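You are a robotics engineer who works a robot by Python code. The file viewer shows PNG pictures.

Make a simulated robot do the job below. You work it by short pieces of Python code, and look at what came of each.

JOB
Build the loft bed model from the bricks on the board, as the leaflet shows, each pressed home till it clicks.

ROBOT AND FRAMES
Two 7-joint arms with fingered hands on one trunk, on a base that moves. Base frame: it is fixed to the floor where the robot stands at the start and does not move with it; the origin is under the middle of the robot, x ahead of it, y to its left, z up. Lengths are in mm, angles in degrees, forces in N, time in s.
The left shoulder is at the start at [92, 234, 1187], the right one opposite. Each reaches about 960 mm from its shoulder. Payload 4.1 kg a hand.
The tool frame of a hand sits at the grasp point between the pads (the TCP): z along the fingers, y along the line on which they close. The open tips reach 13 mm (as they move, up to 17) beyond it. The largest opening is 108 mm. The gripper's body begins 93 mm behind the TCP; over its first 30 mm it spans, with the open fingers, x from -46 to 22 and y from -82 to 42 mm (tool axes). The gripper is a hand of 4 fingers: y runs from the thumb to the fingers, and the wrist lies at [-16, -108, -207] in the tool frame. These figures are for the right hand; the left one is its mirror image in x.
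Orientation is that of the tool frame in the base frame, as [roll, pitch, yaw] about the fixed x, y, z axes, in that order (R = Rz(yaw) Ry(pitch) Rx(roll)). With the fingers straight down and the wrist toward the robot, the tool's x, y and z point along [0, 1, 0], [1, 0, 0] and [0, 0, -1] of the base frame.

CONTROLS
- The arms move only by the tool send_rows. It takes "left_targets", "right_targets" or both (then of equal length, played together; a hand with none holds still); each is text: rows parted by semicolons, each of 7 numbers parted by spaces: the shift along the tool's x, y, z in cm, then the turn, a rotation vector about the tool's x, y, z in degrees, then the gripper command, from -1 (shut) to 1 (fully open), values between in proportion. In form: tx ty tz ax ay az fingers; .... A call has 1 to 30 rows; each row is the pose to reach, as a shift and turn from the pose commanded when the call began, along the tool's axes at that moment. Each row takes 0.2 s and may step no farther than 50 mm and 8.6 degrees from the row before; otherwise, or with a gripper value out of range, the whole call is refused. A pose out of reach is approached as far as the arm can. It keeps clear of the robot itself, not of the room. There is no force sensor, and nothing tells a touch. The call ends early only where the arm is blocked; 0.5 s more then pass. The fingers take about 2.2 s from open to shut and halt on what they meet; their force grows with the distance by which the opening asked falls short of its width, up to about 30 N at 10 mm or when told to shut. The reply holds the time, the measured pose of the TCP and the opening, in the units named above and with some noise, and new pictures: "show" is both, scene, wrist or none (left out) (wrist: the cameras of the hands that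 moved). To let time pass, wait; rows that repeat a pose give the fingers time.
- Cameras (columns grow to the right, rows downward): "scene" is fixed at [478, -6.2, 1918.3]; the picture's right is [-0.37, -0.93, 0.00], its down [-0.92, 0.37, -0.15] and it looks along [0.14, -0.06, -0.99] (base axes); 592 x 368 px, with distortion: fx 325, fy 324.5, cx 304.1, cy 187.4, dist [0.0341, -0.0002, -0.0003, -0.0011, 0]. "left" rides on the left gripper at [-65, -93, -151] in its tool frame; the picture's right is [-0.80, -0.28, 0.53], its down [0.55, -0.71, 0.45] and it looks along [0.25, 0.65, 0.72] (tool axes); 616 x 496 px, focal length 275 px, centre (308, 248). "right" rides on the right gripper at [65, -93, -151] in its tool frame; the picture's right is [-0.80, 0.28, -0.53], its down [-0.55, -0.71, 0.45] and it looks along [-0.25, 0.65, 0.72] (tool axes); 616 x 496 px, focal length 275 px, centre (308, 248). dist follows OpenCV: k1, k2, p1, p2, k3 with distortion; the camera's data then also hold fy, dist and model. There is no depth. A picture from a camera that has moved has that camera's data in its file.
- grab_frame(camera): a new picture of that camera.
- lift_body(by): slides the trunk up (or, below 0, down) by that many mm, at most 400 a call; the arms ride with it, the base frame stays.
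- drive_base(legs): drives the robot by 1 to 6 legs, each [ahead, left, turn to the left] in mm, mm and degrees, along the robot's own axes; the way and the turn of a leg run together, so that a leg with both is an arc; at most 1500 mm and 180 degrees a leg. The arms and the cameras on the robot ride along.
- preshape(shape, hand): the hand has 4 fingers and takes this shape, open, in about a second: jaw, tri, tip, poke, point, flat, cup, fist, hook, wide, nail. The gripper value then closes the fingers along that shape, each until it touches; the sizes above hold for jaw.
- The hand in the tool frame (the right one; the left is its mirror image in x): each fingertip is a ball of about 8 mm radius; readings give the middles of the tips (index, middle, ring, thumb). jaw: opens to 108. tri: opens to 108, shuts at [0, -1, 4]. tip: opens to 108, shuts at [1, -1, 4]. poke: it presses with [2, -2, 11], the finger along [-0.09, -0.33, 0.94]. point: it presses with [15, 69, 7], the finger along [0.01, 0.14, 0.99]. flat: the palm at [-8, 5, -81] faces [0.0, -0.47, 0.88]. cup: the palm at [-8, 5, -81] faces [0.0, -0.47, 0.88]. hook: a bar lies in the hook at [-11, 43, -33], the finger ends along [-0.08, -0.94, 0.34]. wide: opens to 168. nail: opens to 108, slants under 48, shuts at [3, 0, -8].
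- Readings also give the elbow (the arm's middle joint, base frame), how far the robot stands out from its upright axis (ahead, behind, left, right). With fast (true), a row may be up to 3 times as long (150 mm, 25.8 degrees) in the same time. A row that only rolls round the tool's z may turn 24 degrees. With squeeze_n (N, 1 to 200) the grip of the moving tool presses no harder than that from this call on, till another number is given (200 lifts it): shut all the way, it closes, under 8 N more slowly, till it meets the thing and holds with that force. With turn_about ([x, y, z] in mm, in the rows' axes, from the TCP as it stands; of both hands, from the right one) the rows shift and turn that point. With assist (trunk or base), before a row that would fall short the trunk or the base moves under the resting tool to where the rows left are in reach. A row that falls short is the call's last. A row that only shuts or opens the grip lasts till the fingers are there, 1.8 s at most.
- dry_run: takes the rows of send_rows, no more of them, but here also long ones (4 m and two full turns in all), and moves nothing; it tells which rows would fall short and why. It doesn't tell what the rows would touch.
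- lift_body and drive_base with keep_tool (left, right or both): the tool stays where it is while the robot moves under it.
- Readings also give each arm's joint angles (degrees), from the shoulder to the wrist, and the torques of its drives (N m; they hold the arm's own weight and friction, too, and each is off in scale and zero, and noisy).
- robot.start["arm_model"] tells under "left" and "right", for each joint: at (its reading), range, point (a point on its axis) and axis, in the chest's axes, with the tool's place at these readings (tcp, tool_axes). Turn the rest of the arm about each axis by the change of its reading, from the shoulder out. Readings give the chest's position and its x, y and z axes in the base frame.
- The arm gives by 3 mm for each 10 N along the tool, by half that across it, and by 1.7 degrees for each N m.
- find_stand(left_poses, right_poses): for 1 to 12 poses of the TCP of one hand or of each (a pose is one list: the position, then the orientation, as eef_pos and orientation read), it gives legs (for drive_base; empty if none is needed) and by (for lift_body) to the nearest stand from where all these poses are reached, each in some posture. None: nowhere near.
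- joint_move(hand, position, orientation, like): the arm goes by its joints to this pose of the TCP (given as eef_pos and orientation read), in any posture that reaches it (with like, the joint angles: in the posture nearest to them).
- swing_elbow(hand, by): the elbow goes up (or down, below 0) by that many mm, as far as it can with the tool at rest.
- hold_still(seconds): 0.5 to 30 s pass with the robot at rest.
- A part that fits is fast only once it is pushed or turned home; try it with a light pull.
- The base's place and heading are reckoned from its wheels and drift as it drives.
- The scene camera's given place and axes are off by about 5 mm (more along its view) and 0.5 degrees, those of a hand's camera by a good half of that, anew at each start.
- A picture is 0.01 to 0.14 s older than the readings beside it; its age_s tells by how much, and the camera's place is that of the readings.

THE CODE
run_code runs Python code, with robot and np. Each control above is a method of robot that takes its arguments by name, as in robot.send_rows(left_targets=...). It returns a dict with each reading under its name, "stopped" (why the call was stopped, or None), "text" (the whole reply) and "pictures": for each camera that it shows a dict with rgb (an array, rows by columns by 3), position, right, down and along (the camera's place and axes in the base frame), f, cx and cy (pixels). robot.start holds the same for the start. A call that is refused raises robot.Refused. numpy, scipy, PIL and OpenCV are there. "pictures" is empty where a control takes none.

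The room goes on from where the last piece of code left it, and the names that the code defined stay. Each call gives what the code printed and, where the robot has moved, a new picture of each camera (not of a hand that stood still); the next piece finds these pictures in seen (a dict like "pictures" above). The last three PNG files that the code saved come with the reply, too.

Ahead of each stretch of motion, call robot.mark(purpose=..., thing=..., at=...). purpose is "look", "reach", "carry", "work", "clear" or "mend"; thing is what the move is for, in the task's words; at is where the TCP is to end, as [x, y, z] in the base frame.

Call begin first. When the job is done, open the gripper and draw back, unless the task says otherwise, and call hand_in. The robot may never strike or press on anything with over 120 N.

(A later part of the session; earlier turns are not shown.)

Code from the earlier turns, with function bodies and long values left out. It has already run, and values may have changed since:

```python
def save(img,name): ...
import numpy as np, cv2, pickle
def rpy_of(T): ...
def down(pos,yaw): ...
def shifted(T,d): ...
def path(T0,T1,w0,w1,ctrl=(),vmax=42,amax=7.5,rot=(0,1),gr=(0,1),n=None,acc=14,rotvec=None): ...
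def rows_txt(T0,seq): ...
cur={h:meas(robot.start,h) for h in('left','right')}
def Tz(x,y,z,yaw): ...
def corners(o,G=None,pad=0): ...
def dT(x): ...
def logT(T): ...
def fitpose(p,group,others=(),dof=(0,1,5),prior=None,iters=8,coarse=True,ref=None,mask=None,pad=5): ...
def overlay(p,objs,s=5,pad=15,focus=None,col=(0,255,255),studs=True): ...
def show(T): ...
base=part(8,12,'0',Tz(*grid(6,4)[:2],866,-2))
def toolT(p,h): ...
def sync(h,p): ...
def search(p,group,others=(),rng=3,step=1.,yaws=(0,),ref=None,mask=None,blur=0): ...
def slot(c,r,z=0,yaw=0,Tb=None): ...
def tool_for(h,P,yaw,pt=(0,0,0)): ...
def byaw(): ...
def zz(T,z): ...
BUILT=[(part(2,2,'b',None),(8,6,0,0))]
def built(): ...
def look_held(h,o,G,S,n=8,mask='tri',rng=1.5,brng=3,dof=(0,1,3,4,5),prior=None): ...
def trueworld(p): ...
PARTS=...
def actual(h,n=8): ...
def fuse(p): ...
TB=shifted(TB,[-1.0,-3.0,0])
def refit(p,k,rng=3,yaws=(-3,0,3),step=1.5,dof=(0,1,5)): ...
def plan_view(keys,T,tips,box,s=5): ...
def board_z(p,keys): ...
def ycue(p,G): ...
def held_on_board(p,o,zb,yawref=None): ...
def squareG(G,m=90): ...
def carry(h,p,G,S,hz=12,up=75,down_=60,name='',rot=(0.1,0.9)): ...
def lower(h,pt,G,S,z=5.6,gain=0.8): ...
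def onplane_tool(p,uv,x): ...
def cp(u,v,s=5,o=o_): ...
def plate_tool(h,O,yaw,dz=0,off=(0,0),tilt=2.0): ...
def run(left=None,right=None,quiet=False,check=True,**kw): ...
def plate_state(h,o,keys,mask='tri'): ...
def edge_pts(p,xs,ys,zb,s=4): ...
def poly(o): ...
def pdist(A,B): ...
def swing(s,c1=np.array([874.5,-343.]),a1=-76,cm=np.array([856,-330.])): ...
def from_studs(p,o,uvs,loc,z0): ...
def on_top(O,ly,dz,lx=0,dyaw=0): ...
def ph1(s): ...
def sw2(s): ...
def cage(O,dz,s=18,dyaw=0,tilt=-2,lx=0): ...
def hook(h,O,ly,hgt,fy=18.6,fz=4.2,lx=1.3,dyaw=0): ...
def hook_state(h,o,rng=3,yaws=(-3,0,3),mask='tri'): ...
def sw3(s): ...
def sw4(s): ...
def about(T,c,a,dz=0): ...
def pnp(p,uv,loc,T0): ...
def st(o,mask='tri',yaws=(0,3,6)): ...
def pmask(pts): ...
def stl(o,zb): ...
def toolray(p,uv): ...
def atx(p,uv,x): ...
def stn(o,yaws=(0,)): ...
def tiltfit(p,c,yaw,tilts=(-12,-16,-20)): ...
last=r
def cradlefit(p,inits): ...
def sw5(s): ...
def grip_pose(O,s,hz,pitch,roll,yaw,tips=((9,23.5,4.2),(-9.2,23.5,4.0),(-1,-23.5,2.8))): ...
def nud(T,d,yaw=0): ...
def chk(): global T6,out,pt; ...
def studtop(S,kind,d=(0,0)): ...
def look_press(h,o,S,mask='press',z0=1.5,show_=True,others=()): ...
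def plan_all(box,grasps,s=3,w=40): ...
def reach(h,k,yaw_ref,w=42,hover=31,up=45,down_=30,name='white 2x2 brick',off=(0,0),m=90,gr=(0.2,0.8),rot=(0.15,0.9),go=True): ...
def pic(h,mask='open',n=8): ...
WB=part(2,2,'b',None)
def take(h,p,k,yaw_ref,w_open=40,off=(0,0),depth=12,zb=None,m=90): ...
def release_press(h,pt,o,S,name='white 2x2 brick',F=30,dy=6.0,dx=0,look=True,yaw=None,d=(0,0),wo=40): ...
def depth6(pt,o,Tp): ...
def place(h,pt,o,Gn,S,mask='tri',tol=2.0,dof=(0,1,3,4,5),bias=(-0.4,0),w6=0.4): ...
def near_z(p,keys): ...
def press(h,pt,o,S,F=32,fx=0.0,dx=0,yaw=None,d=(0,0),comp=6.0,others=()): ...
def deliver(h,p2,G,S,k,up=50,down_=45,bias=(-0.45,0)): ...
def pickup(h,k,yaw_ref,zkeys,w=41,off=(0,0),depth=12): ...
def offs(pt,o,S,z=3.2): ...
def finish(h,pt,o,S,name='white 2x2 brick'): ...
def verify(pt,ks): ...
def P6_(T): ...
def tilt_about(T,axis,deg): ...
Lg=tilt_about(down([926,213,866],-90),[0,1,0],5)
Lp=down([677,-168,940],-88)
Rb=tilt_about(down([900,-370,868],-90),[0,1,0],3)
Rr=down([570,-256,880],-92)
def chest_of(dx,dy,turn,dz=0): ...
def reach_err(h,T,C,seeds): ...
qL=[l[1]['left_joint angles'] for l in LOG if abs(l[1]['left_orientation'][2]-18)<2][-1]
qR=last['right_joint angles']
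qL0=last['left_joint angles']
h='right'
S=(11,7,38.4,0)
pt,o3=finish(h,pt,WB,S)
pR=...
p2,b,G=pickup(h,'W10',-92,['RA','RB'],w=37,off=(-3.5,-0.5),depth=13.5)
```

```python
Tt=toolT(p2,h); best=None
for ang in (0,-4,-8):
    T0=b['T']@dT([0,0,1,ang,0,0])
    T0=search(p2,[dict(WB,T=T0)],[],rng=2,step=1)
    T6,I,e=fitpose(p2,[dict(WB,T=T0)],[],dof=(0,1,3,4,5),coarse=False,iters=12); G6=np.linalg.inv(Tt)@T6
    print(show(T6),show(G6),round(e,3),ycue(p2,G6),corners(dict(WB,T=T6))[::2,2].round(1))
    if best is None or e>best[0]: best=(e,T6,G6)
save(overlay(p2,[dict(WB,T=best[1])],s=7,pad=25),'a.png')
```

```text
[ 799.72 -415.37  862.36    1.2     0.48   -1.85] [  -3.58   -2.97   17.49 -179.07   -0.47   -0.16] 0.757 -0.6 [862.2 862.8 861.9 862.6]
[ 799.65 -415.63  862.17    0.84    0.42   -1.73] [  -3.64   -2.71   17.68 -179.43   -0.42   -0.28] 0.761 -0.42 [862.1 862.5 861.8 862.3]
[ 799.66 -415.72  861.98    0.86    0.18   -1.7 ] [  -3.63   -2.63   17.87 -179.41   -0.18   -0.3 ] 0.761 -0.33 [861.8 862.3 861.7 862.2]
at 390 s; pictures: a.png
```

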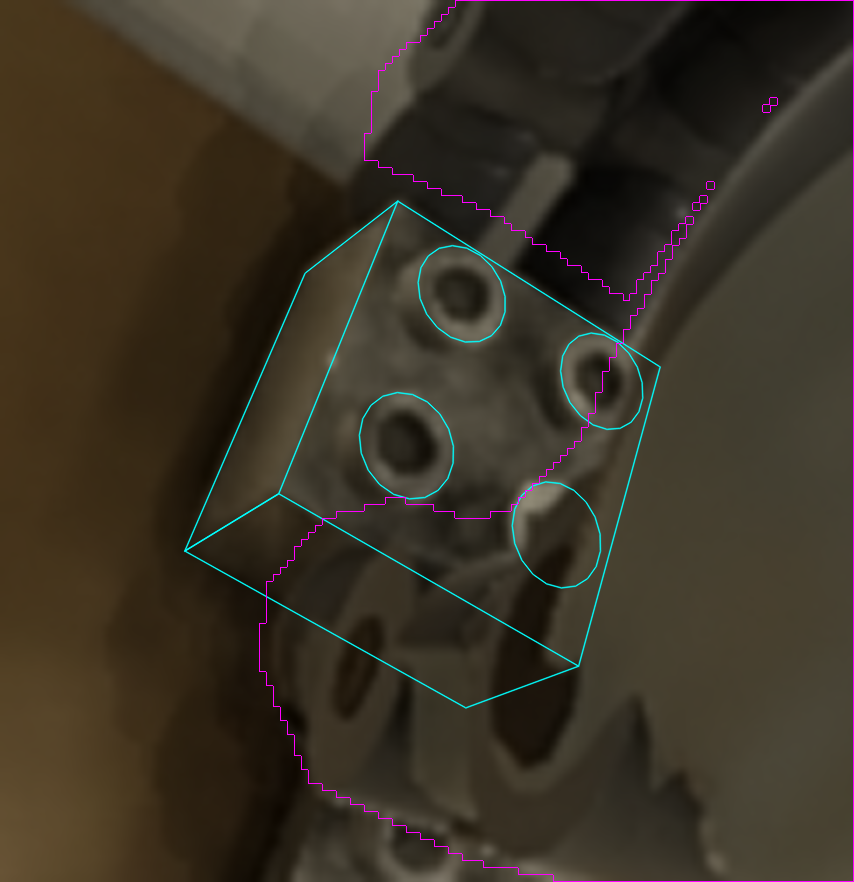

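```python
b,G=held_on_board(p2,dict(WB,T=Tz(799.6,-415.8,861.5,-1.7)),861.5)
S=(11,1,38.4,0)
pt,Tp,Gm,out=deliver(h,p2,G,S,'W10',up=85,down_=35)
```

```text
loose [ 799.5 -416.3  861.5    0.     0.    -1.6] 0.76 [0.04 0.04 0.18]
  loose [ 799.37 -416.53  861.13    0.      0.     -1.57] 0.76 [0.09 0.15 0.24 0.18]
in tool [ -3.77  -2.03  18.35 179.73   0.01  -0.4 ] ycue 0.05
right t 394.4 [629.4, -271.6, 934.5] [-179.5, 0.2, 91.0] m-cmd [-1.6  0.1 -1.2] [-0.2  0.2 -0.1] m-raw [-3.2  1.6  0.6] chest z 1169.1 w 24.8 tips [[8.9, 20.3, 4.5], [-8.8, 19.6, 4.3], [-1.1, -23.8, 2.9]] 
base [ 675.12 -194.04  862.4     0.11    0.14    1.58] 0.812
tool [ 628.6  -271.51  934.11 -179.65    0.32   91.  ] tool-cmd [-2.42  0.23 -1.63]
part 0.73 in tool [  -3.1    -2.18   18.35 -178.91   -0.05   89.64] ycue -0.24
ERR [-2.96  0.66 10.39  0.77  0.4  -0.23]  with old G [-2.82 -0.01 10.39 -0.31  0.08 -0.18]
  6dof in tool [  -3.31   -1.71   19.04 -178.86    0.16   89.49] 0.728 ycue 0.17
[[8.9, 20.3, 4.5], [-8.8, 19.6, 4.3], [-1.1, -23.8, 2.9]]
right t 395.5 [632.7, -272.4, 929.2] [179.9, 0.9, 91.0] m-cmd [ 1.8 -0.6 -0.7] [ 0.2 -0.  -0.2] m-raw [-2.1  1.1 -0.5] chest z 1169.1 w 25.0 tips [[8.9, 20.3, 4.5], [-8.8, 19.6, 4.3], [-1.1, -23.8, 2.9]] 
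base [ 675.37 -194.44  861.9     0.13    0.18    1.59] 0.818
tool [ 632.27 -272.53  929.51  179.7     1.04   90.99] tool-cmd [ 1.4  -0.76 -0.37]
part 0.76 in tool [  -3.07   -2.07   18.35 -178.62   -0.19   89.4 ] ycue -0.09
ERR [ 0.74 -0.25  5.81  0.34 -0.1  -0.  ]  with old G [ 0.63 -0.28  5.81  0.05 -0.24 -0.24]
  6dof in tool [  -3.18   -1.81   18.7  -178.58   -0.06   89.38] 0.75 ycue 0.13
right t 396.8 [631.3, -272.5, 926.9] [180.0, 1.2, 91.4] m-cmd [ 0.  -0.3  2.6] [0.1 0.2 0.4] m-raw [-2.5  0.7  2.4] chest z 1170.1 w 26.1 tips [[9.1, 19.1, 4.3], [-8.8, 19.6, 4.3], [-1.1, -23.8, 2.9]] 
force [ 0.9 -0.8 -7.2]
base [ 674.58 -194.7   862.13    0.11    0.13    1.72] 0.807
tool [ 630.36 -271.86  927.58  179.84    1.29   91.36]
   [ 1.46 -0.59  1.   -0.35 -0.16  0.68] 0.712 in tool [-4.3 -0.1 21.3] ycue 2.17
   [ 0.45 -0.08  2.5  -0.43  0.16  0.3 ] 0.731 in tool [-3.8 -1.1 19.8] ycue 1.25
   [-0.46  0.46  4.1  -0.58  0.13  0.03] 0.738 in tool [-3.3 -2.  18.2] ycue 0.33
at 397 s; pictures: scene, right, b.png, a.png
```

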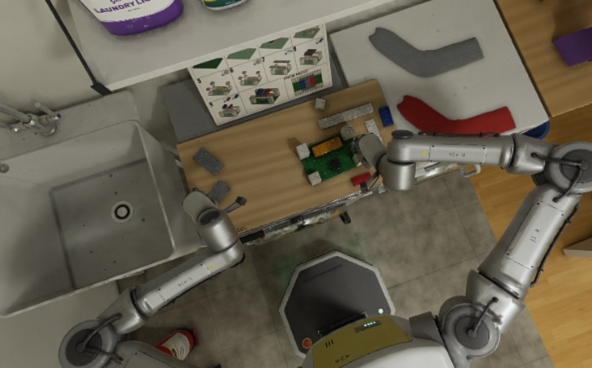

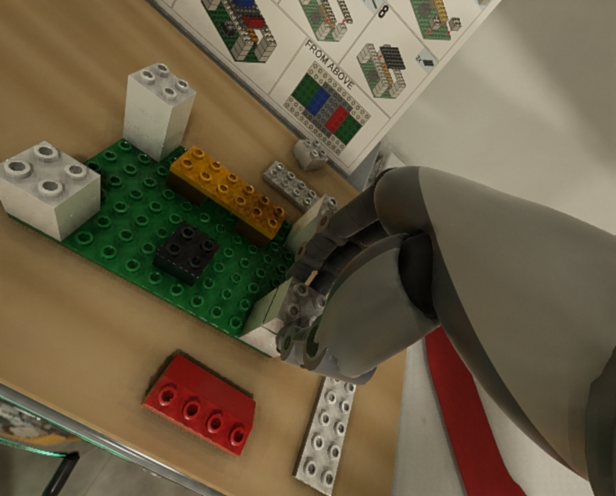

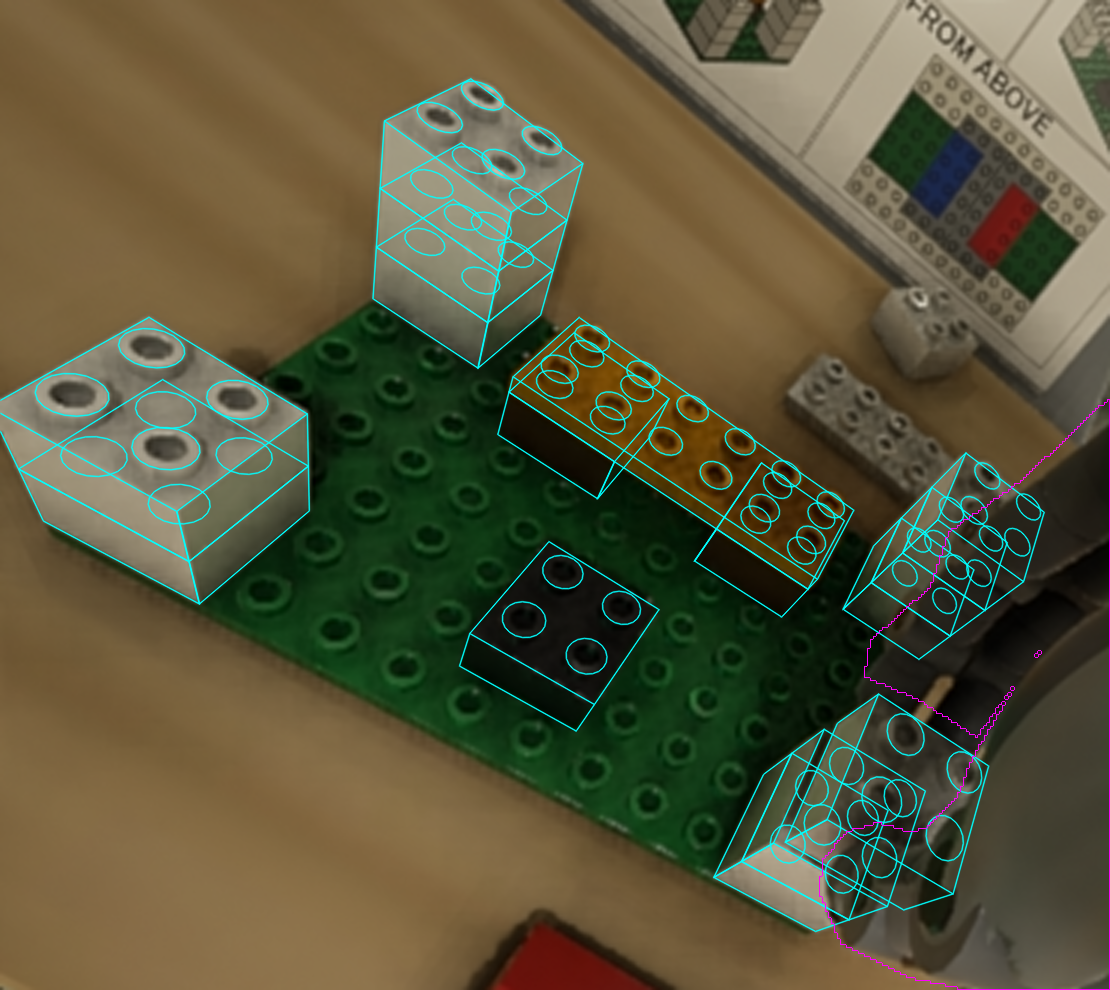

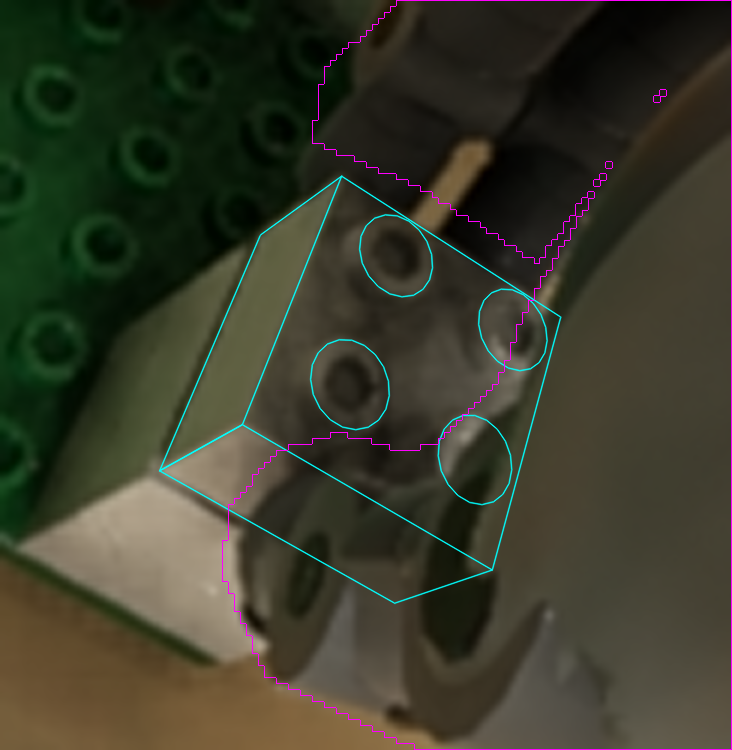

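```python
pt,o3=finish(h,pt,WB,S)
if o3 is not None and logT(np.linalg.inv(slot(*S))@o3[0])[2]<1.0:
    BUILT.append((WB,S)); sync(h,pt)
    seq=reach('right','W6',-33,w=41,up=22,down_=70,gr=(0.3,0.85),go=False); print([(s[0][:3,3].round(0).tolist(),round(s[1])) for s in seq])
```

```text
right t 400.3 [621.6, -277.3, 947.7] [-179.9, 0.3, 91.3] m-cmd [ 0.6 -1.  -1. ] [-0.3  0.1 -0.4] m-raw [-3.   0.4  0.5] chest z 1170.6 w 6.5 tips [[9.0, 9.4, 3.3], [-8.5, 8.9, 4.0], [0.4, -10.2, 2.0]] 
base [ 674.86 -194.53  862.26    0.13    0.17    1.68] 0.814
tool [ 620.89 -276.62  947.67  179.98    0.46   91.35] tips [[9.0, 9.4, 3.3], [-8.5, 8.9, 4.0], [0.4, -10.2, 2.0]]
  seat (2,) [0.   0.   3.56 0.   0.   0.  ] 0.689 [0.11]
  seat (2, 3, 4) [ 0.    0.    3.15 -0.73  1.    0.  ] 0.716 [0.23 0.3  0.33]
  seat (0, 1, 2, 3, 4, 5) [-0.66  0.84  4.65  0.28  0.74  0.32] 0.734 [0.19 0.15 0.37 0.45 0.35 0.25]
  at z 3.1502808885949207 [0.03 0.53 3.15 0.56 0.87 0.5 ] 0.743
right t 402.8 [616.6, -277.4, 946.1] [-179.7, -0.4, 92.0] m-cmd [ 2.7 -1.  -0.6] [0.4 0.3 0.4] m-raw [-1.   0.1 -0.2] chest z 1169.6 w 5.4 tips [[10.1, 11.6, 5.4], [-8.8, 12.2, 5.7], [1.3, -10.3, 3.3]] 
base [ 675.33 -194.76  862.27    0.21    0.08    1.8 ] 0.819
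tool [ 615.58 -277.43  946.49 -179.73   -0.19   91.99] tips [[10.1, 11.6, 5.4], [-8.8, 12.2, 5.7], [1.3, -10.3, 3.3]]
  seat (2,) [ 0.   -0.    0.81  0.    0.    0.  ] 0.813 [0.09]
  seat (2, 3, 4) [ 0.   -0.    0.25  0.07  0.78 -0.  ] 0.817 [0.21 0.24 0.25]
  seat (0, 1, 2, 3, 4, 5) [ 1.13  0.22 -1.35  1.89 -0.07  0.33] 0.835 [0.19 0.11 0.3  0.37 0.38 0.21]
[([616.0, -277.0, 952.0], 5), ([628.0, -275.0, 964.0], 5), ([656.0, -270.0, 969.0], 5), ([696.0, -262.0, 969.0], 7), ([728.0, -255.0, 967.0], 15), ([757.0, -250.0, 963.0], 22), ([787.0, -244.0, 958.0], 29), ([823.0, -236.0, 945.0], 39), ([847.0, -232.0, 930.0], 41), ([856.0, -230.0, 915.0], 41), ([856.0, -230.0, 909.0], 41)]
at 403 s; pictures: scene, right, a.png
```

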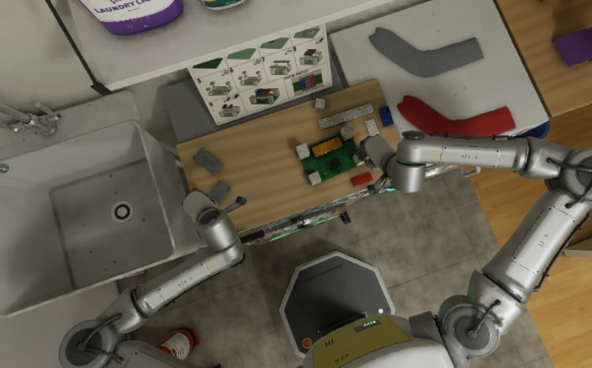

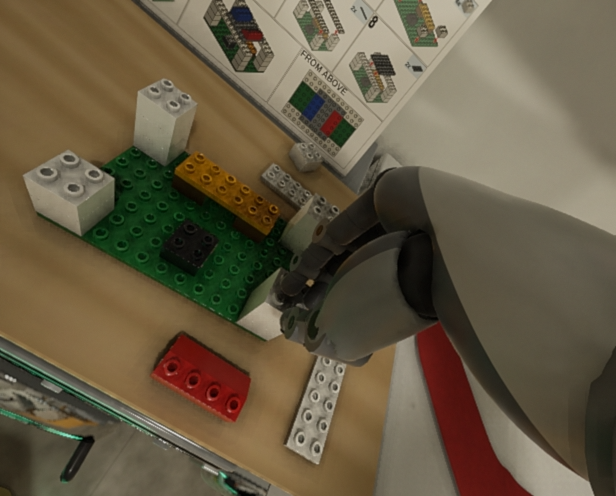

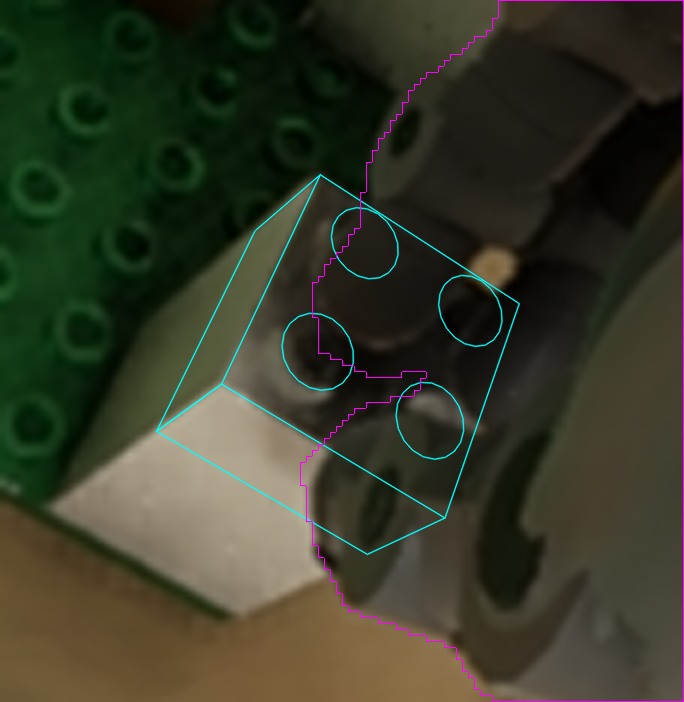

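```python
r=reach('right','W6',-33,w=41,up=22,down_=70,gr=(0.3,0.85))
pR=pic('right'); refit(pR,'W6',rng=4); refit(pR,'RA',yaws=(-1,0,1))
save(overlay(pR,[PARTS['W6']],s=4,pad=60),'b.png')
RC3=pR
```

```text
right t 405.5 [855.8, -229.8, 909.6] [-179.9, -0.2, 57.3] m-cmd [-0.3  0.1  0.6] [ 0.2 -0.   0.1] m-raw [-2.2 -0.1  1.6] chest z 1166.4 w 40.8 tips [[9.0, 27.4, 4.1], [-9.0, 27.8, 4.8], [-1.8, -28.1, 2.6]] 
W6  loose [ 856.58 -231.24  862.      0.      0.    -32.83] 0.74 [0.05 0.04 0.16]
RA  loose [ 787.08 -297.42  862.      0.      0.     -3.04] 0.81 [0.02 0.02 0.01]
at 405 s; pictures: scene, right, b.png
```

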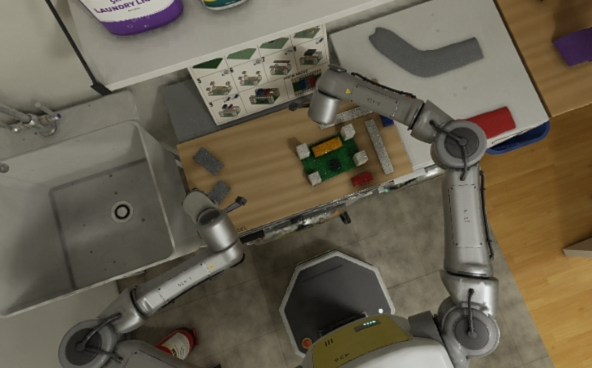

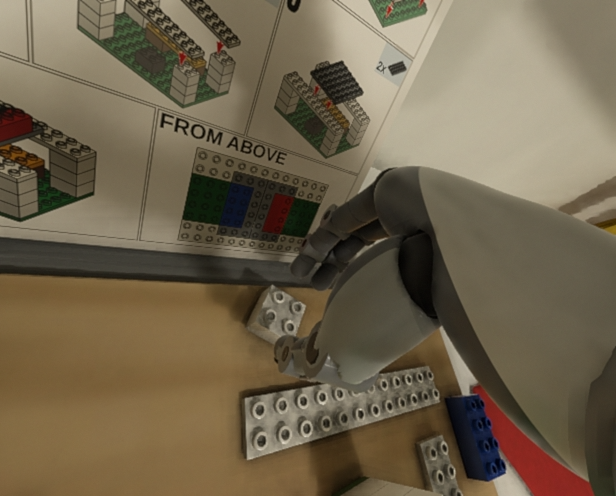

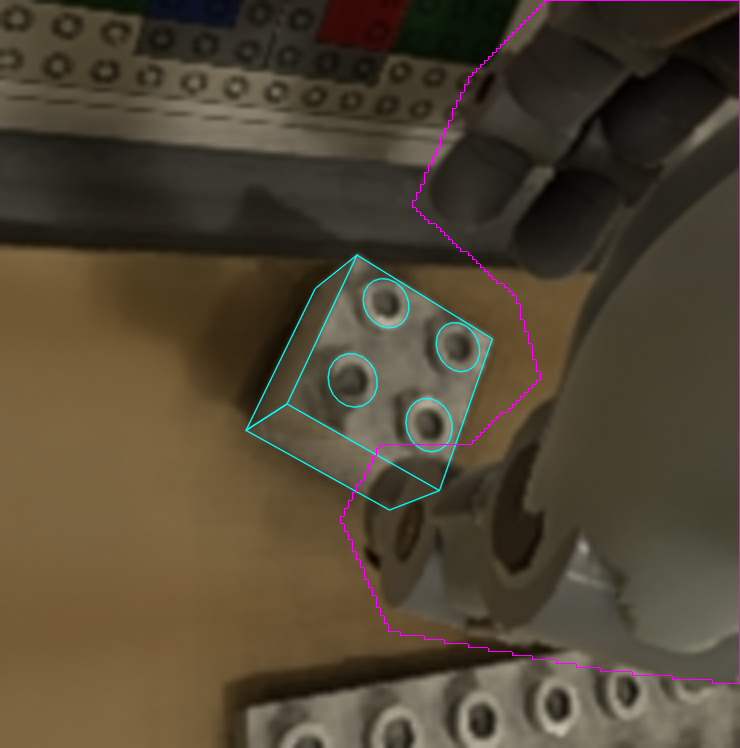

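```python
p2,b,G=pickup(h,'W6',-33,['RA'],w=39)
S=(1,1,38.4,0)
G_=squareG(G); Th=slot(*S)@Tz(0,0,12,0)@np.linalg.inv(G_); T=cur[h]
seq=path(T,Th,16,16,ctrl=[zz(T,T[2,3]+115)[:3,3],Th[:3,3]+[0,0,40]],rot=(0.1,0.9),acc=12)
print([(min(round(float(pdist(poly(dict(WB,T=U@G_)),poly(dict(WB,T=slot(c,7,38.4,0)))))) for c in (1,11)),round((U@G_)[2,3])) for U,w in seq])
```

```text
W6  loose [ 856.59 -231.24  862.      0.      0.    -32.83] 0.74 [0.04 0.04 0.16]
right t 408.0 [856.9, -229.4, 877.0] [-179.9, -0.2, 57.3] m-cmd [ 0.3  1.8 -1. ] [ 0.2 -0.   0.1] m-raw [-2.4  2.   1. ] chest z 1166.4 w 27.0 tips [[10.6, 21.4, 4.0], [-9.9, 20.8, 4.0], [-0.5, -22.0, 3.0]] 
  loose [ 787.07 -296.84  862.      0.      0.     -2.97] 0.73 [0.02 0.02 0.02]
   z from RA 860.1 0.84
  loose [ 855.11 -230.32  860.1     0.      0.    -33.27] 0.79 [0.04 0.04 0.18]
  loose [ 855.18 -230.44  859.9     0.      0.    -33.28] 0.79 [0.15 0.09 0.23 0.18]
in tool [ -2.05  -0.01  16.67 179.78   0.17  90.52] ycue 0.4
[(94, 867), (91, 883), (81, 906), (64, 928), (56, 940), (34, 946), (19, 948), (6, 947), (29, 941), (52, 933), (63, 923), (64, 917)]
at 408 s; pictures: scene, right, a.png
```

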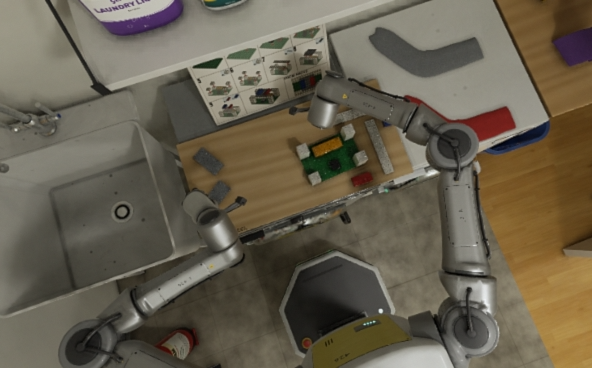

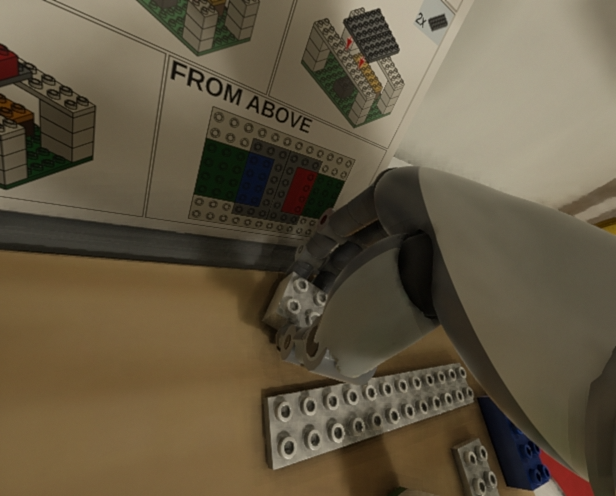

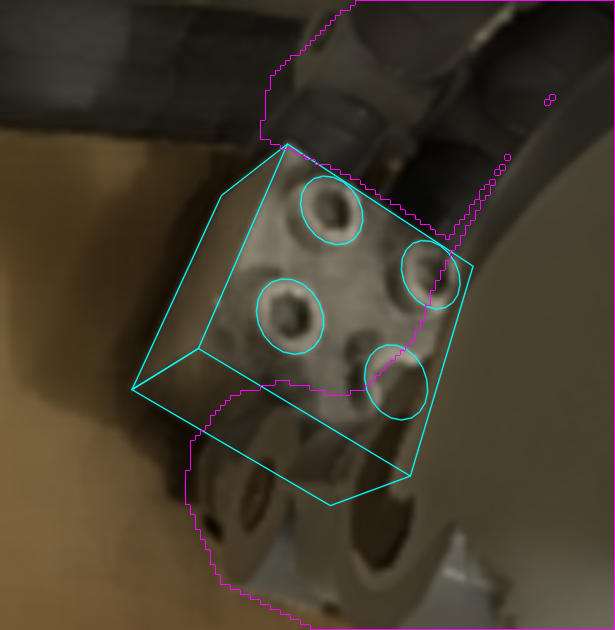

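```python
G=squareG(G); PARTS.pop('W6'); TB_keep=TB.copy()
r=carry(h,p2,G,S,up=115,down_=40,name='white 2x2 brick')
pt,Tp,Gn=look_held(h,WB,G,S,brng=4.5,rng=3)
G6=depth6(pt,WB,Tp)
save(overlay(pt,[base]+built()+[dict(WB,T=Tp)],s=4,pad=20),'a.png')
```

```text
right t 410.9 [624.5, -115.0, 933.4] [-179.5, 0.2, 92.4] m-cmd [-0.3 -0.7 -0.7] [-0.4  0.3  0.1] m-raw [-3.3  0.8 -0. ] chest z 1166.4 w 27.0 tips [[8.8, 21.4, 4.7], [-9.2, 20.3, 4.1], [-0.5, -22.0, 3.0]] 
base [ 674.34 -194.29  862.48    0.07    0.47    1.63] 0.842
tool [ 623.61 -114.45  932.96 -179.97    0.21   92.45] tool-cmd [-1.21 -0.13 -1.12]
part 0.8 in tool [  -1.47   -0.37   16.67 -179.31   -0.25   90.34] ycue 0.26
ERR [-0.8  -0.3  10.89  0.48  0.29  0.48]  with old G [-0.43 -0.86 10.9  -0.43 -0.14  0.3 ]
  6dof in tool [  -1.26   -0.86   15.92 -179.37   -0.35   90.43] 0.812 ycue -0.22
at 411 s; pictures: scene, right, a.png
```

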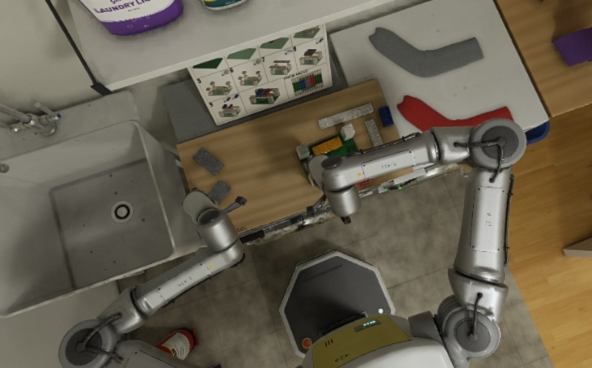

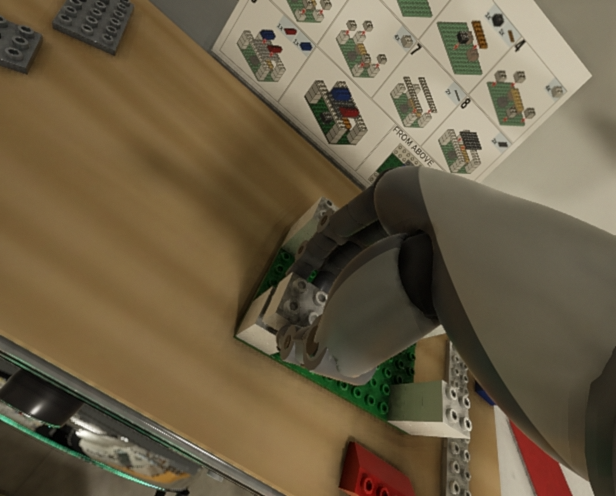

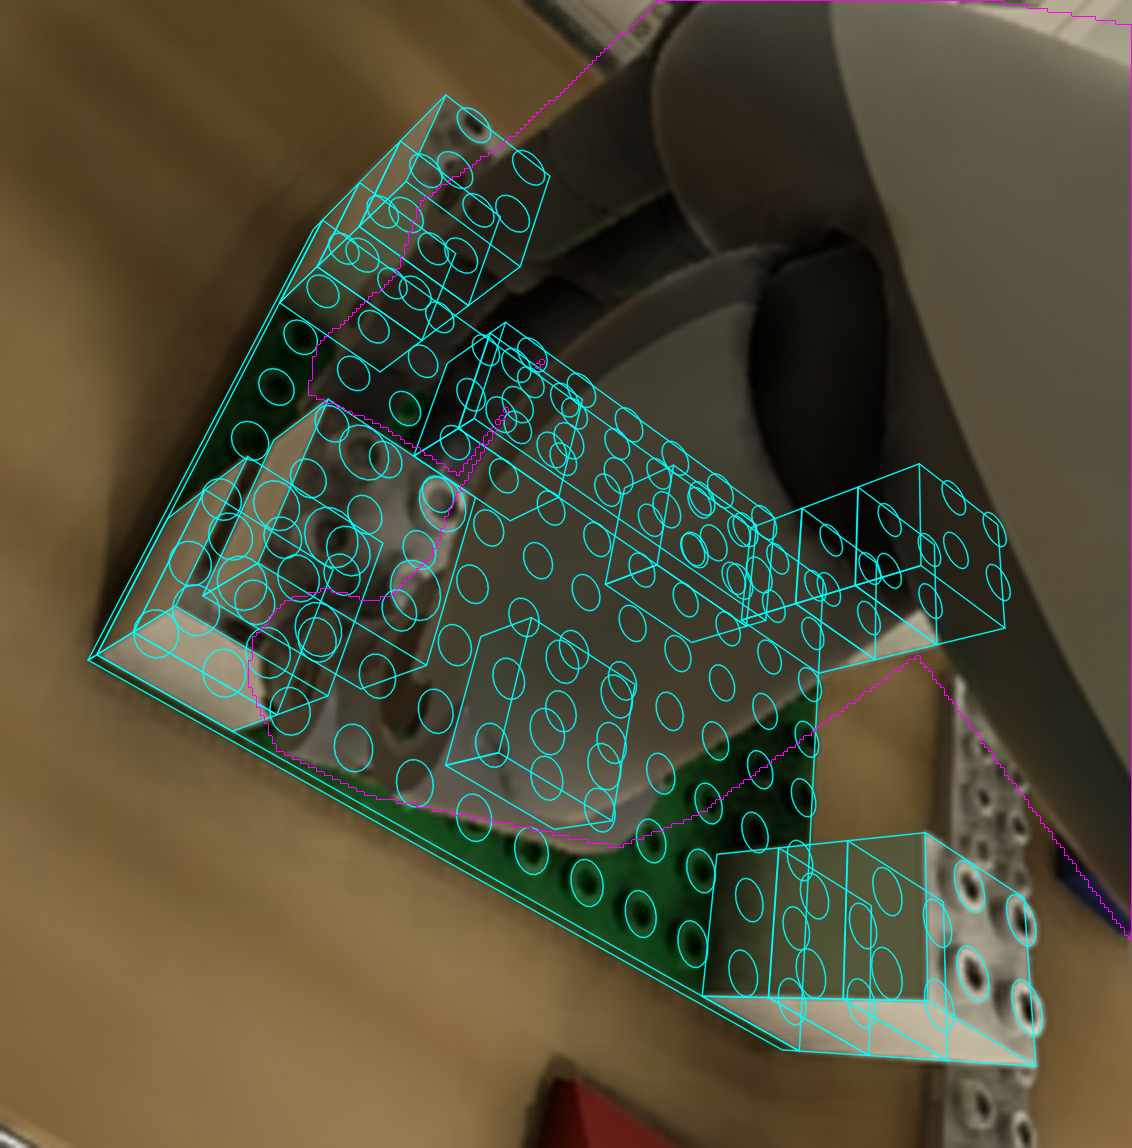

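```python
pt,Tp,Gm,out=place(h,pt,WB,Gn,S,bias=(-0.45,0))
verify(pt,[14])
```

```text
right t 412.0 [626.7, -113.9, 929.7] [-179.9, 0.3, 91.9] m-cmd [2.5 0.2 1.4] [ 0.4  0.4 -0.1] m-raw [-1.6  1.5  1. ] chest z 1167.3 w 27.0 tips [[8.8, 21.4, 4.7], [-9.2, 20.3, 4.1], [-0.5, -22.0, 3.0]] 
base [ 674.73 -194.23  862.91    0.1     0.43    1.66] 0.833
tool [ 625.2  -113.79  928.58  179.69    0.43   91.94] tool-cmd [1.02 0.29 0.33]
part 0.79 in tool [  -1.57   -0.49   16.67 -179.56   -0.58   90.27] ycue 0.22
ERR [0.43 0.14 6.52 0.01 0.27 0.01]  with old G [ 0.54  0.23  6.52  0.26 -0.05 -0.06]
  6dof in tool [  -1.06   -1.54   14.83 -179.68   -0.63   90.43] 0.802 ycue -0.84
right t 413.3 [626.7, -114.7, 924.2] [179.6, 0.5, 92.1] m-cmd [ 1.9 -0.6  2.4] [-0.1  0.1  0.1] m-raw [-1.2  1.   2.2] chest z 1168.5 w 27.1 tips [[9.9, 20.1, 4.2], [-9.2, 20.3, 4.1], [-0.5, -22.0, 3.0]] 
force [ 1.1 -0.3 -6.5]
base [ 675.7  -194.72  862.69   -0.08    0.16    1.7 ] 0.806
tool [ 626.21 -114.67  924.09  179.44    0.43   92.08]
   [ 1.71 -0.81  1.    0.24 -0.55  0.79] 0.75 in tool [-2.2  0.6 17.7] ycue 1.52
   [ 0.59 -0.3   2.5   0.29 -0.01  0.49] 0.771 in tool [-1.7 -0.5 16.2] ycue 0.54
   [-0.38  0.17  4.1   0.18  0.11  0.22] 0.762 in tool [-1.2 -1.4 14.6] ycue -0.41
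(11, 1, 38.4, 0)  seat (2,) [0.   0.   0.01 0.   0.   0.  ] 0.893 [0.02]
  seat (2, 3, 4) [ 0.    0.    0.08 -0.3  -0.09  0.  ] 0.896 [0.03 0.1  0.07]
at 413 s; pictures: scene, right, a.png
```

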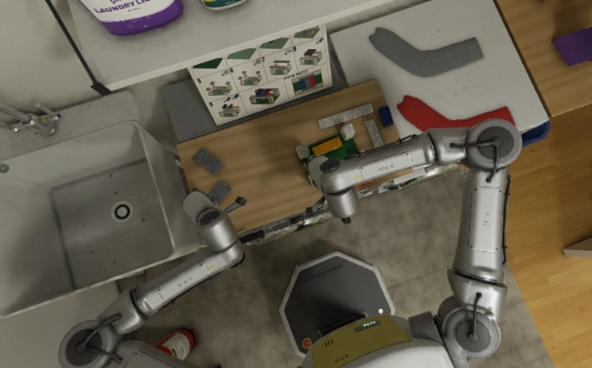

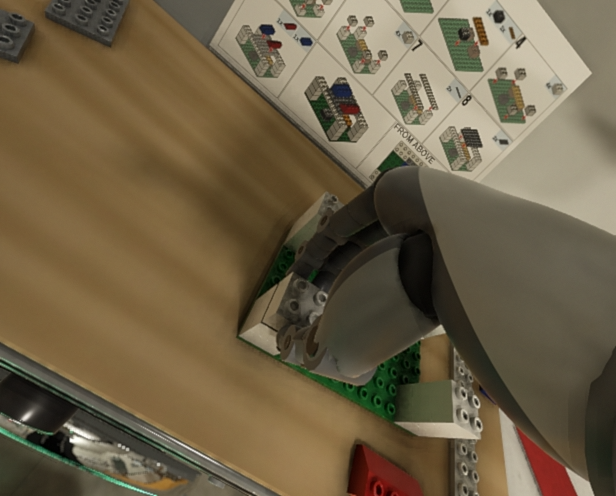

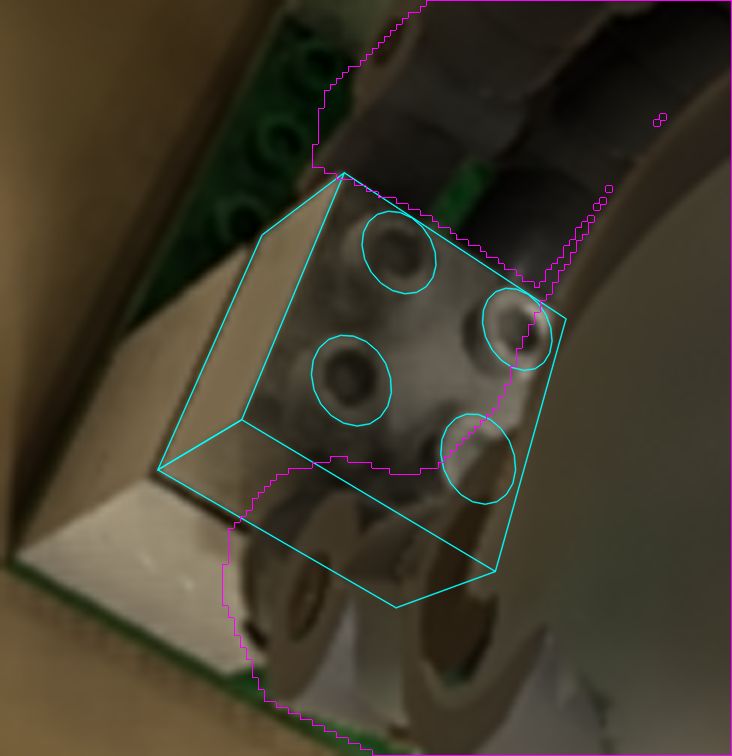

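```python
pt,o3=finish(h,pt,WB,S)
```

```text
right t 416.6 [616.3, -114.9, 948.6] [-179.5, 0.1, 91.5] m-cmd [-1.1  1.5 -0.1] [-0.1  0.5 -0.2] m-raw [-2.9  2.5  0.5] chest z 1167.5 w 6.4 tips [[9.4, 10.0, 4.2], [-8.3, 10.8, 4.1], [0.5, -11.6, 2.9]] 
base [ 673.98 -193.22  862.29    0.02    0.29    1.73] 0.833
tool [ 614.62 -114.82  948.09 -179.75    0.12   91.53] tips [[9.4, 10.0, 4.2], [-8.3, 10.8, 4.1], [0.5, -11.6, 2.9]]
  seat (2,) [0.   0.   3.22 0.   0.   0.  ] 0.87 [0.07]
  seat (2, 3, 4) [ 0.    0.    3.32 -0.23  0.11  0.  ] 0.869 [0.18 0.16 0.23]
  seat (0, 1, 2, 3, 4, 5) [-0.21  0.12  3.79 -0.24  0.11  0.41] 0.876 [0.13 0.09 0.24 0.28 0.26 0.18]
  at z 3.3 [ 0.01  0.03  3.3  -0.15  0.16  0.39] 0.875
right t 419.2 [609.9, -115.9, 946.1] [179.9, -0.2, 91.5] m-cmd [ 2.6 -0.7 -0.6] [ 0.2 -0.1 -0.2] m-raw [-2.   1.9 -0.7] chest z 1166.5 w 5.9 tips [[8.5, 10.9, 4.8], [-9.6, 11.5, 3.3], [0.5, -11.6, 2.9]] 
base [ 674.4  -194.17  862.63   -0.04    0.21    1.71] 0.829
tool [ 609.51 -116.5   946.1   179.75   -0.17   91.45] tips [[8.5, 10.9, 4.8], [-9.6, 11.5, 3.3], [0.5, -11.6, 2.9]]
  seat (2,) [0.   0.   0.71 0.   0.   0.  ] 0.869 [0.08]
  seat (2, 3, 4) [ 0.    0.    0.39  0.77 -0.01  0.  ] 0.884 [0.21 0.18 0.25]
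  seat (0, 1, 2, 3, 4, 5) [-1.1   0.67  1.71  1.55  0.79  0.4 ] 0.898 [0.13 0.08 0.22 0.26 0.28 0.17]
at 419 s; pictures: scene, right, a.png
```

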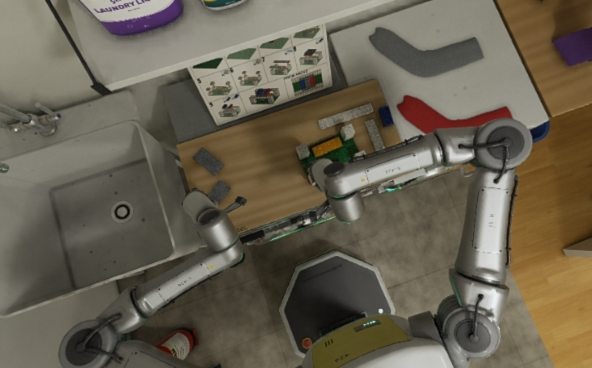

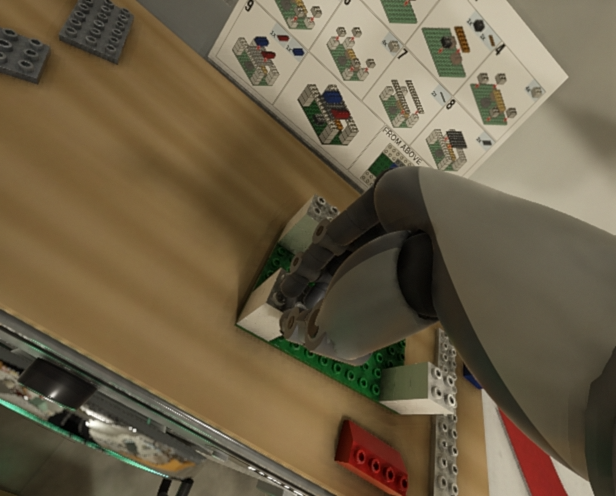

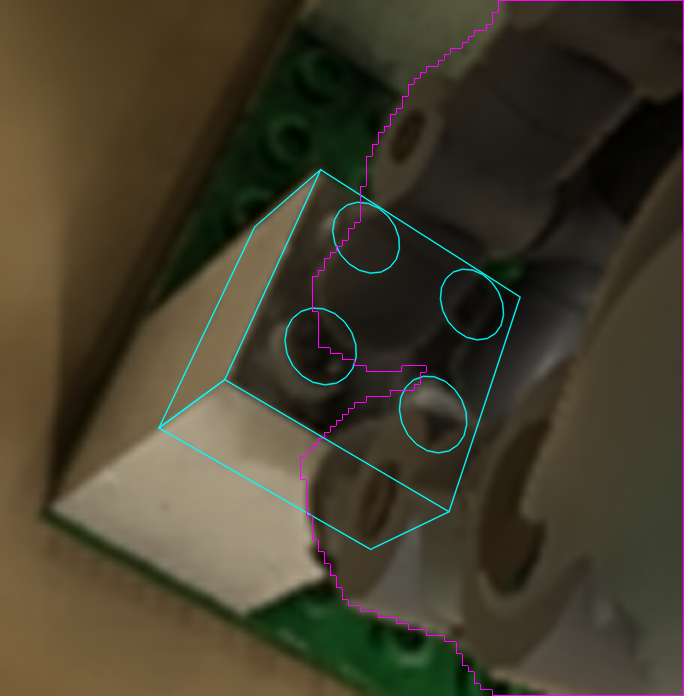

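```python
BUILT.append((WB,S)); sync(h,pt)
qR0=last['right_joint angles']; qL1=last['left_joint angles']
tests=[('right','RBpush0',down([532,-353,875],-3),qR0),('right','RBpush1',down([785,-372,875],-3),qR0),('right','RBpinch',Rb,qR),('right','RApush0',down([785,-180,875],-82),qR),('right','RApinch',down([815,-452,868],8),qR0),
 ('right','rail front',down([627,-195,935],2),qR0),('right','press FR',down([617,-275,935],2),qR0),('right','press FL',down([615,-115,935],2),qR0),('right','Red',Rr,qR),('right','Blue',down([733,-420,878],-7),qR0),
 ('left','Gpinch',Lg,qL),('left','Gplace',Lp,qL),('left','G2 rot',down([670,280,875],0),qL1),('left','G2 push0',down([610,150,875],12),qL1),('left','press FL',down([615,-115,935],2),qL0)]
for st_ in ((75,10,-6),(75,30,-5),(70,40,-5)):
    C=chest_of(*st_); print(st_)
    for h_,n_,T_,q_ in tests:
        q,e=reach_err(h_,T_,C,[q_]); print('  ',h_,n_,round(e,1),q.round(0).tolist())
```

```text
(75, 10, -6)
   right RBpush0 0.2 [29.0, 87.0, -38.0, 141.0, -133.0, 67.0, -112.0]
   right RBpush1 0.0 [80.0, 69.0, -91.0, 94.0, -115.0, 43.0, -125.0]
   right RBpinch 0.0 [84.0, 28.0, -86.0, 31.0, -114.0, 92.0, -77.0]
   right RApush0 0.0 [87.0, 28.0, -87.0, 71.0, -110.0, 103.0, -45.0]
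   right RApinch 3.2 [70.0, 71.0, -84.0, 78.0, -90.0, 34.0, -169.0]
   right rail front 0.0 [90.0, 62.0, -87.0, 130.0, -125.0, 71.0, -91.0]
   right press FR 0.0 [88.0, 77.0, -90.0, 132.0, -124.0, 61.0, -101.0]
   right press FL 0.0 [93.0, 47.0, -85.0, 128.0, -124.0, 80.0, -81.0]
   right Red 0.0 [85.0, 47.0, -92.0, 116.0, -100.0, 108.0, -7.0]
   right Blue 0.0 [80.0, 78.0, -94.0, 102.0, -118.0, 42.0, -120.0]
   left Gpinch 0.0 [72.0, 41.0, -58.0, 38.0, 115.0, -84.0, -76.0]
   left Gplace 0.0 [73.0, 34.0, -67.0, 113.0, 75.0, -59.0, 10.0]
   left G2 rot 0.1 [63.0, 93.0, -98.0, 141.0, 21.0, -55.0, 98.0]
   left G2 push0 0.1 [10.0, -16.0, -11.0, 139.0, -34.0, -112.0, 6.0]
   left press FL 0.0 [79.0, 26.0, -81.0, 133.0, 48.0, -111.0, 125.0]
(75, 30, -5)
   right RBpush0 0.2 [50.0, 96.0, -65.0, 141.0, -136.0, 56.0, -105.0]
   right RBpush1 0.0 [79.0, 72.0, -91.0, 93.0, -113.0, 41.0, -129.0]
   right RBpinch 0.0 [83.0, 32.0, -87.0, 33.0, -114.0, 91.0, -77.0]
   right RApush0 0.0 [87.0, 32.0, -88.0, 74.0, -110.0, 103.0, -45.0]
   right RApinch 10.9 [69.0, 74.0, -85.0, 78.0, -90.0, 33.0, -169.0]
   right rail front 0.0 [89.0, 67.0, -88.0, 131.0, -125.0, 69.0, -93.0]
   right press FR 0.0 [88.0, 81.0, -91.0, 132.0, -124.0, 58.0, -104.0]
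   right press FL 0.0 [92.0, 52.0, -85.0, 130.0, -125.0, 78.0, -82.0]
   right Red 0.0 [84.0, 51.0, -92.0, 118.0, -101.0, 107.0, -9.0]
   right Blue 0.0 [79.0, 81.0, -95.0, 101.0, -116.0, 40.0, -124.0]
   left Gpinch 0.0 [73.0, 39.0, -58.0, 38.0, 114.0, -83.0, -75.0]
   left Gplace 0.0 [75.0, 31.0, -68.0, 110.0, 75.0, -58.0, 10.0]
   left G2 rot 0.1 [75.0, 89.0, -111.0, 141.0, 19.0, -57.0, 104.0]
   left G2 push0 0.1 [9.0, -16.0, -16.0, 137.0, -36.0, -112.0, 10.0]
   left press FL 0.0 [81.0, 22.0, -81.0, 129.0, 49.0, -110.0, 124.0]
(70, 40, -5)
   right RBpush0 0.0 [78.0, 97.0, -98.0, 140.0, -139.0, 50.0, -99.0]
   right RBpush1 0.0 [78.0, 72.0, -91.0, 92.0, -111.0, 40.0, -132.0]
   right RBpinch 0.0 [83.0, 31.0, -86.0, 30.0, -114.0, 90.0, -79.0]
   right RApush0 0.0 [87.0, 33.0, -88.0, 74.0, -111.0, 102.0, -46.0]
   right RApinch 16.2 [70.0, 74.0, -86.0, 77.0, -90.0, 32.0, -169.0]
   right rail front 0.0 [89.0, 68.0, -88.0, 130.0, -125.0, 67.0, -95.0]
   right press FR 0.0 [87.0, 83.0, -91.0, 131.0, -123.0, 57.0, -106.0]
   right press FL 0.0 [91.0, 54.0, -86.0, 130.0, -125.0, 77.0, -84.0]
   right Red 0.0 [83.0, 53.0, -91.0, 118.0, -102.0, 107.0, -11.0]
   right Blue 0.0 [79.0, 82.0, -95.0, 99.0, -114.0, 39.0, -127.0]
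   left Gpinch 0.0 [74.0, 36.0, -57.0, 34.0, 113.0, -84.0, -76.0]
   left Gplace 0.0 [75.0, 29.0, -68.0, 107.0, 75.0, -59.0, 9.0]
   left G2 rot 0.1 [68.0, 87.0, -101.0, 141.0, 22.0, -60.0, 101.0]
   left G2 push0 37.4 [30.0, 42.0, -53.0, 141.0, 14.0, -112.0, 86.0]
   left press FL 0.0 [81.0, 21.0, -81.0, 127.0, 49.0, -110.0, 124.0]
at 419 s; pictures: none, as the robot has not moved
```

```python
C0=chest_of(0,0,0)
for n_,T_,q_ in (('RApush0',down([800,-180,878],-85),qR),('RApush1',down([815,-345,878],-85),qR),('RApinch',down([822,-452,868],7),qR0),('RBpush0',down([532,-353,875],-3),qR0),('RBpush1',down([785,-372,875],-3),qR0)):
    q,e=reach_err('right',T_,C0,[q_]); print(n_,round(e,1),q.round(0).tolist())
h='right'; RA=PARTS['RA']; print(show(RA['T']))
TIP=(0,10.8,4.4)
def at_part(h,O,loc,yaw,hgt=11.7,pt=TIP): return tool_for(h,(O@[loc[0],loc[1],0,1])[:3]+[0,0,hgt],rpy_of(O)[2]+yaw,pt)
T0=at_part(h,RA['T'],(-15.9-6.6-9,-28.5),0); Th=shifted(T0,[0,0,24]); T=cur[h]
seq=path(T,Th,5,5,ctrl=[T[:3,3]+[0,0,20],T[:3,3]+[20,-40,35],Th[:3,3]+[0,-10,95]],rot=(.15,.9),acc=12)
print([s[0][:3,3].round(0).tolist() for s in seq])
```

```text
RApush0 0.0 [87.0, 27.0, -87.0, 50.0, -111.0, 100.0, -55.0]
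RApush1 0.0 [83.0, 43.0, -88.0, 55.0, -113.0, 93.0, -65.0]
RApinch 15.4 [68.0, 69.0, -82.0, 68.0, -90.0, 35.0, -169.0]
RBpush0 0.0 [79.0, 91.0, -97.0, 135.0, -137.0, 54.0, -96.0]
RBpush1 0.0 [76.0, 69.0, -87.0, 83.0, -109.0, 42.0, -134.0]
[ 787.08 -297.42  862.      0.      0.     -3.04]
[[610.0, -118.0, 951.0], [616.0, -129.0, 961.0], [630.0, -152.0, 969.0], [650.0, -184.0, 973.0], [670.0, -217.0, 974.0], [691.0, -249.0, 971.0], [712.0, -281.0, 963.0], [731.0, -309.0, 945.0], [741.0, -322.0, 924.0], [743.0, -324.0, 908.0], [743.0, -324.0, 902.0]]
at 419 s; pictures: none, as the robot has not moved
```

```python
for x_,yaw in ((815,7),(815,3),(815,0),(815,-4),(815,-8)):
    for roll in (0,4):
        Tt_=tilt_about(down([x_,-452,868],yaw),[1,0,0],roll)
        seq_=[(down([800,-345,900],-60),5),(shifted(Tt_,[0,0,30]),39),(Tt_,39)]
        t=robot.dry_run(right_targets=rows_txt(cur['right'],seq_))['text']; print(yaw,roll,t[:260].replace('\n',' | '))
```

```text
7 0 right hand would fall short: row 3 (row 3: joint 7 at its end (1 is at the shoulder); short by 27.0 mm and 2.0 degrees; another posture of the arm reaches the last pose; with assist the robot looks for a place from which the rows are in reach) | right fingertips
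7 4 right hand would fall short: row 2, 3 (row 2: joint 7 at its end (1 is at the shoulder); short by 5.0 mm and 4.0 degrees; another posture of the arm reaches the last pose; with assist the robot looks for a place from which the rows are in reach) | right fingerti
3 0 every row is in reach | right fingertips at the last pose, as now bent (base frame): [[827.0, -442.0, 863.0], [828.0, -461.0, 864.0], [810.0, -479.0, 927.0], [804.0, -452.0, 865.0]]
3 4 right hand would fall short: row 3 (row 3: joint 7 at its end (1 is at the shoulder); short by 31.0 mm and 0.0 degrees; another posture of the arm reaches the last pose; with assist the robot looks for a place from which the rows are in reach) | right fingertips
0 0 every row is in reach | right fingertips at the last pose, as now bent (base frame): [[827.0, -443.0, 863.0], [827.0, -462.0, 864.0], [808.0, -479.0, 927.0], [804.0, -452.0, 865.0]]
0 4 every row is in reach | right fingertips at the last pose, as now bent (base frame): [[827.0, -442.0, 863.0], [827.0, -461.0, 863.0], [808.0, -483.0, 925.0], [804.0, -451.0, 865.0]]
-4 0 every row is in reach | right fingertips at the last pose, as now bent (base frame): [[828.0, -443.0, 863.0], [826.0, -462.0, 864.0], [807.0, -478.0, 927.0], [804.0, -451.0, 865.0]]
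-4 4 every row is in reach | right fingertips at the last pose, as now bent (base frame): [[828.0, -443.0, 863.0], [826.0, -462.0, 863.0], [807.0, -482.0, 925.0], [804.0, -451.0, 865.0]]
-8 0 every row is in reach | right fingertips at the last pose, as now bent (base frame): [[828.0, -444.0, 863.0], [826.0, -463.0, 864.0], [805.0, -477.0, 927.0], [804.0, -450.0, 865.0]]
-8 4 every row is in reach | right fingertips at the last pose, as now bent (base frame): [[828.0, -444.0, 863.0], [826.0, -463.0, 863.0], [805.0, -481.0, 925.0], [804.0, -450.0, 865.0]]
at 419 s; pictures: scene
```

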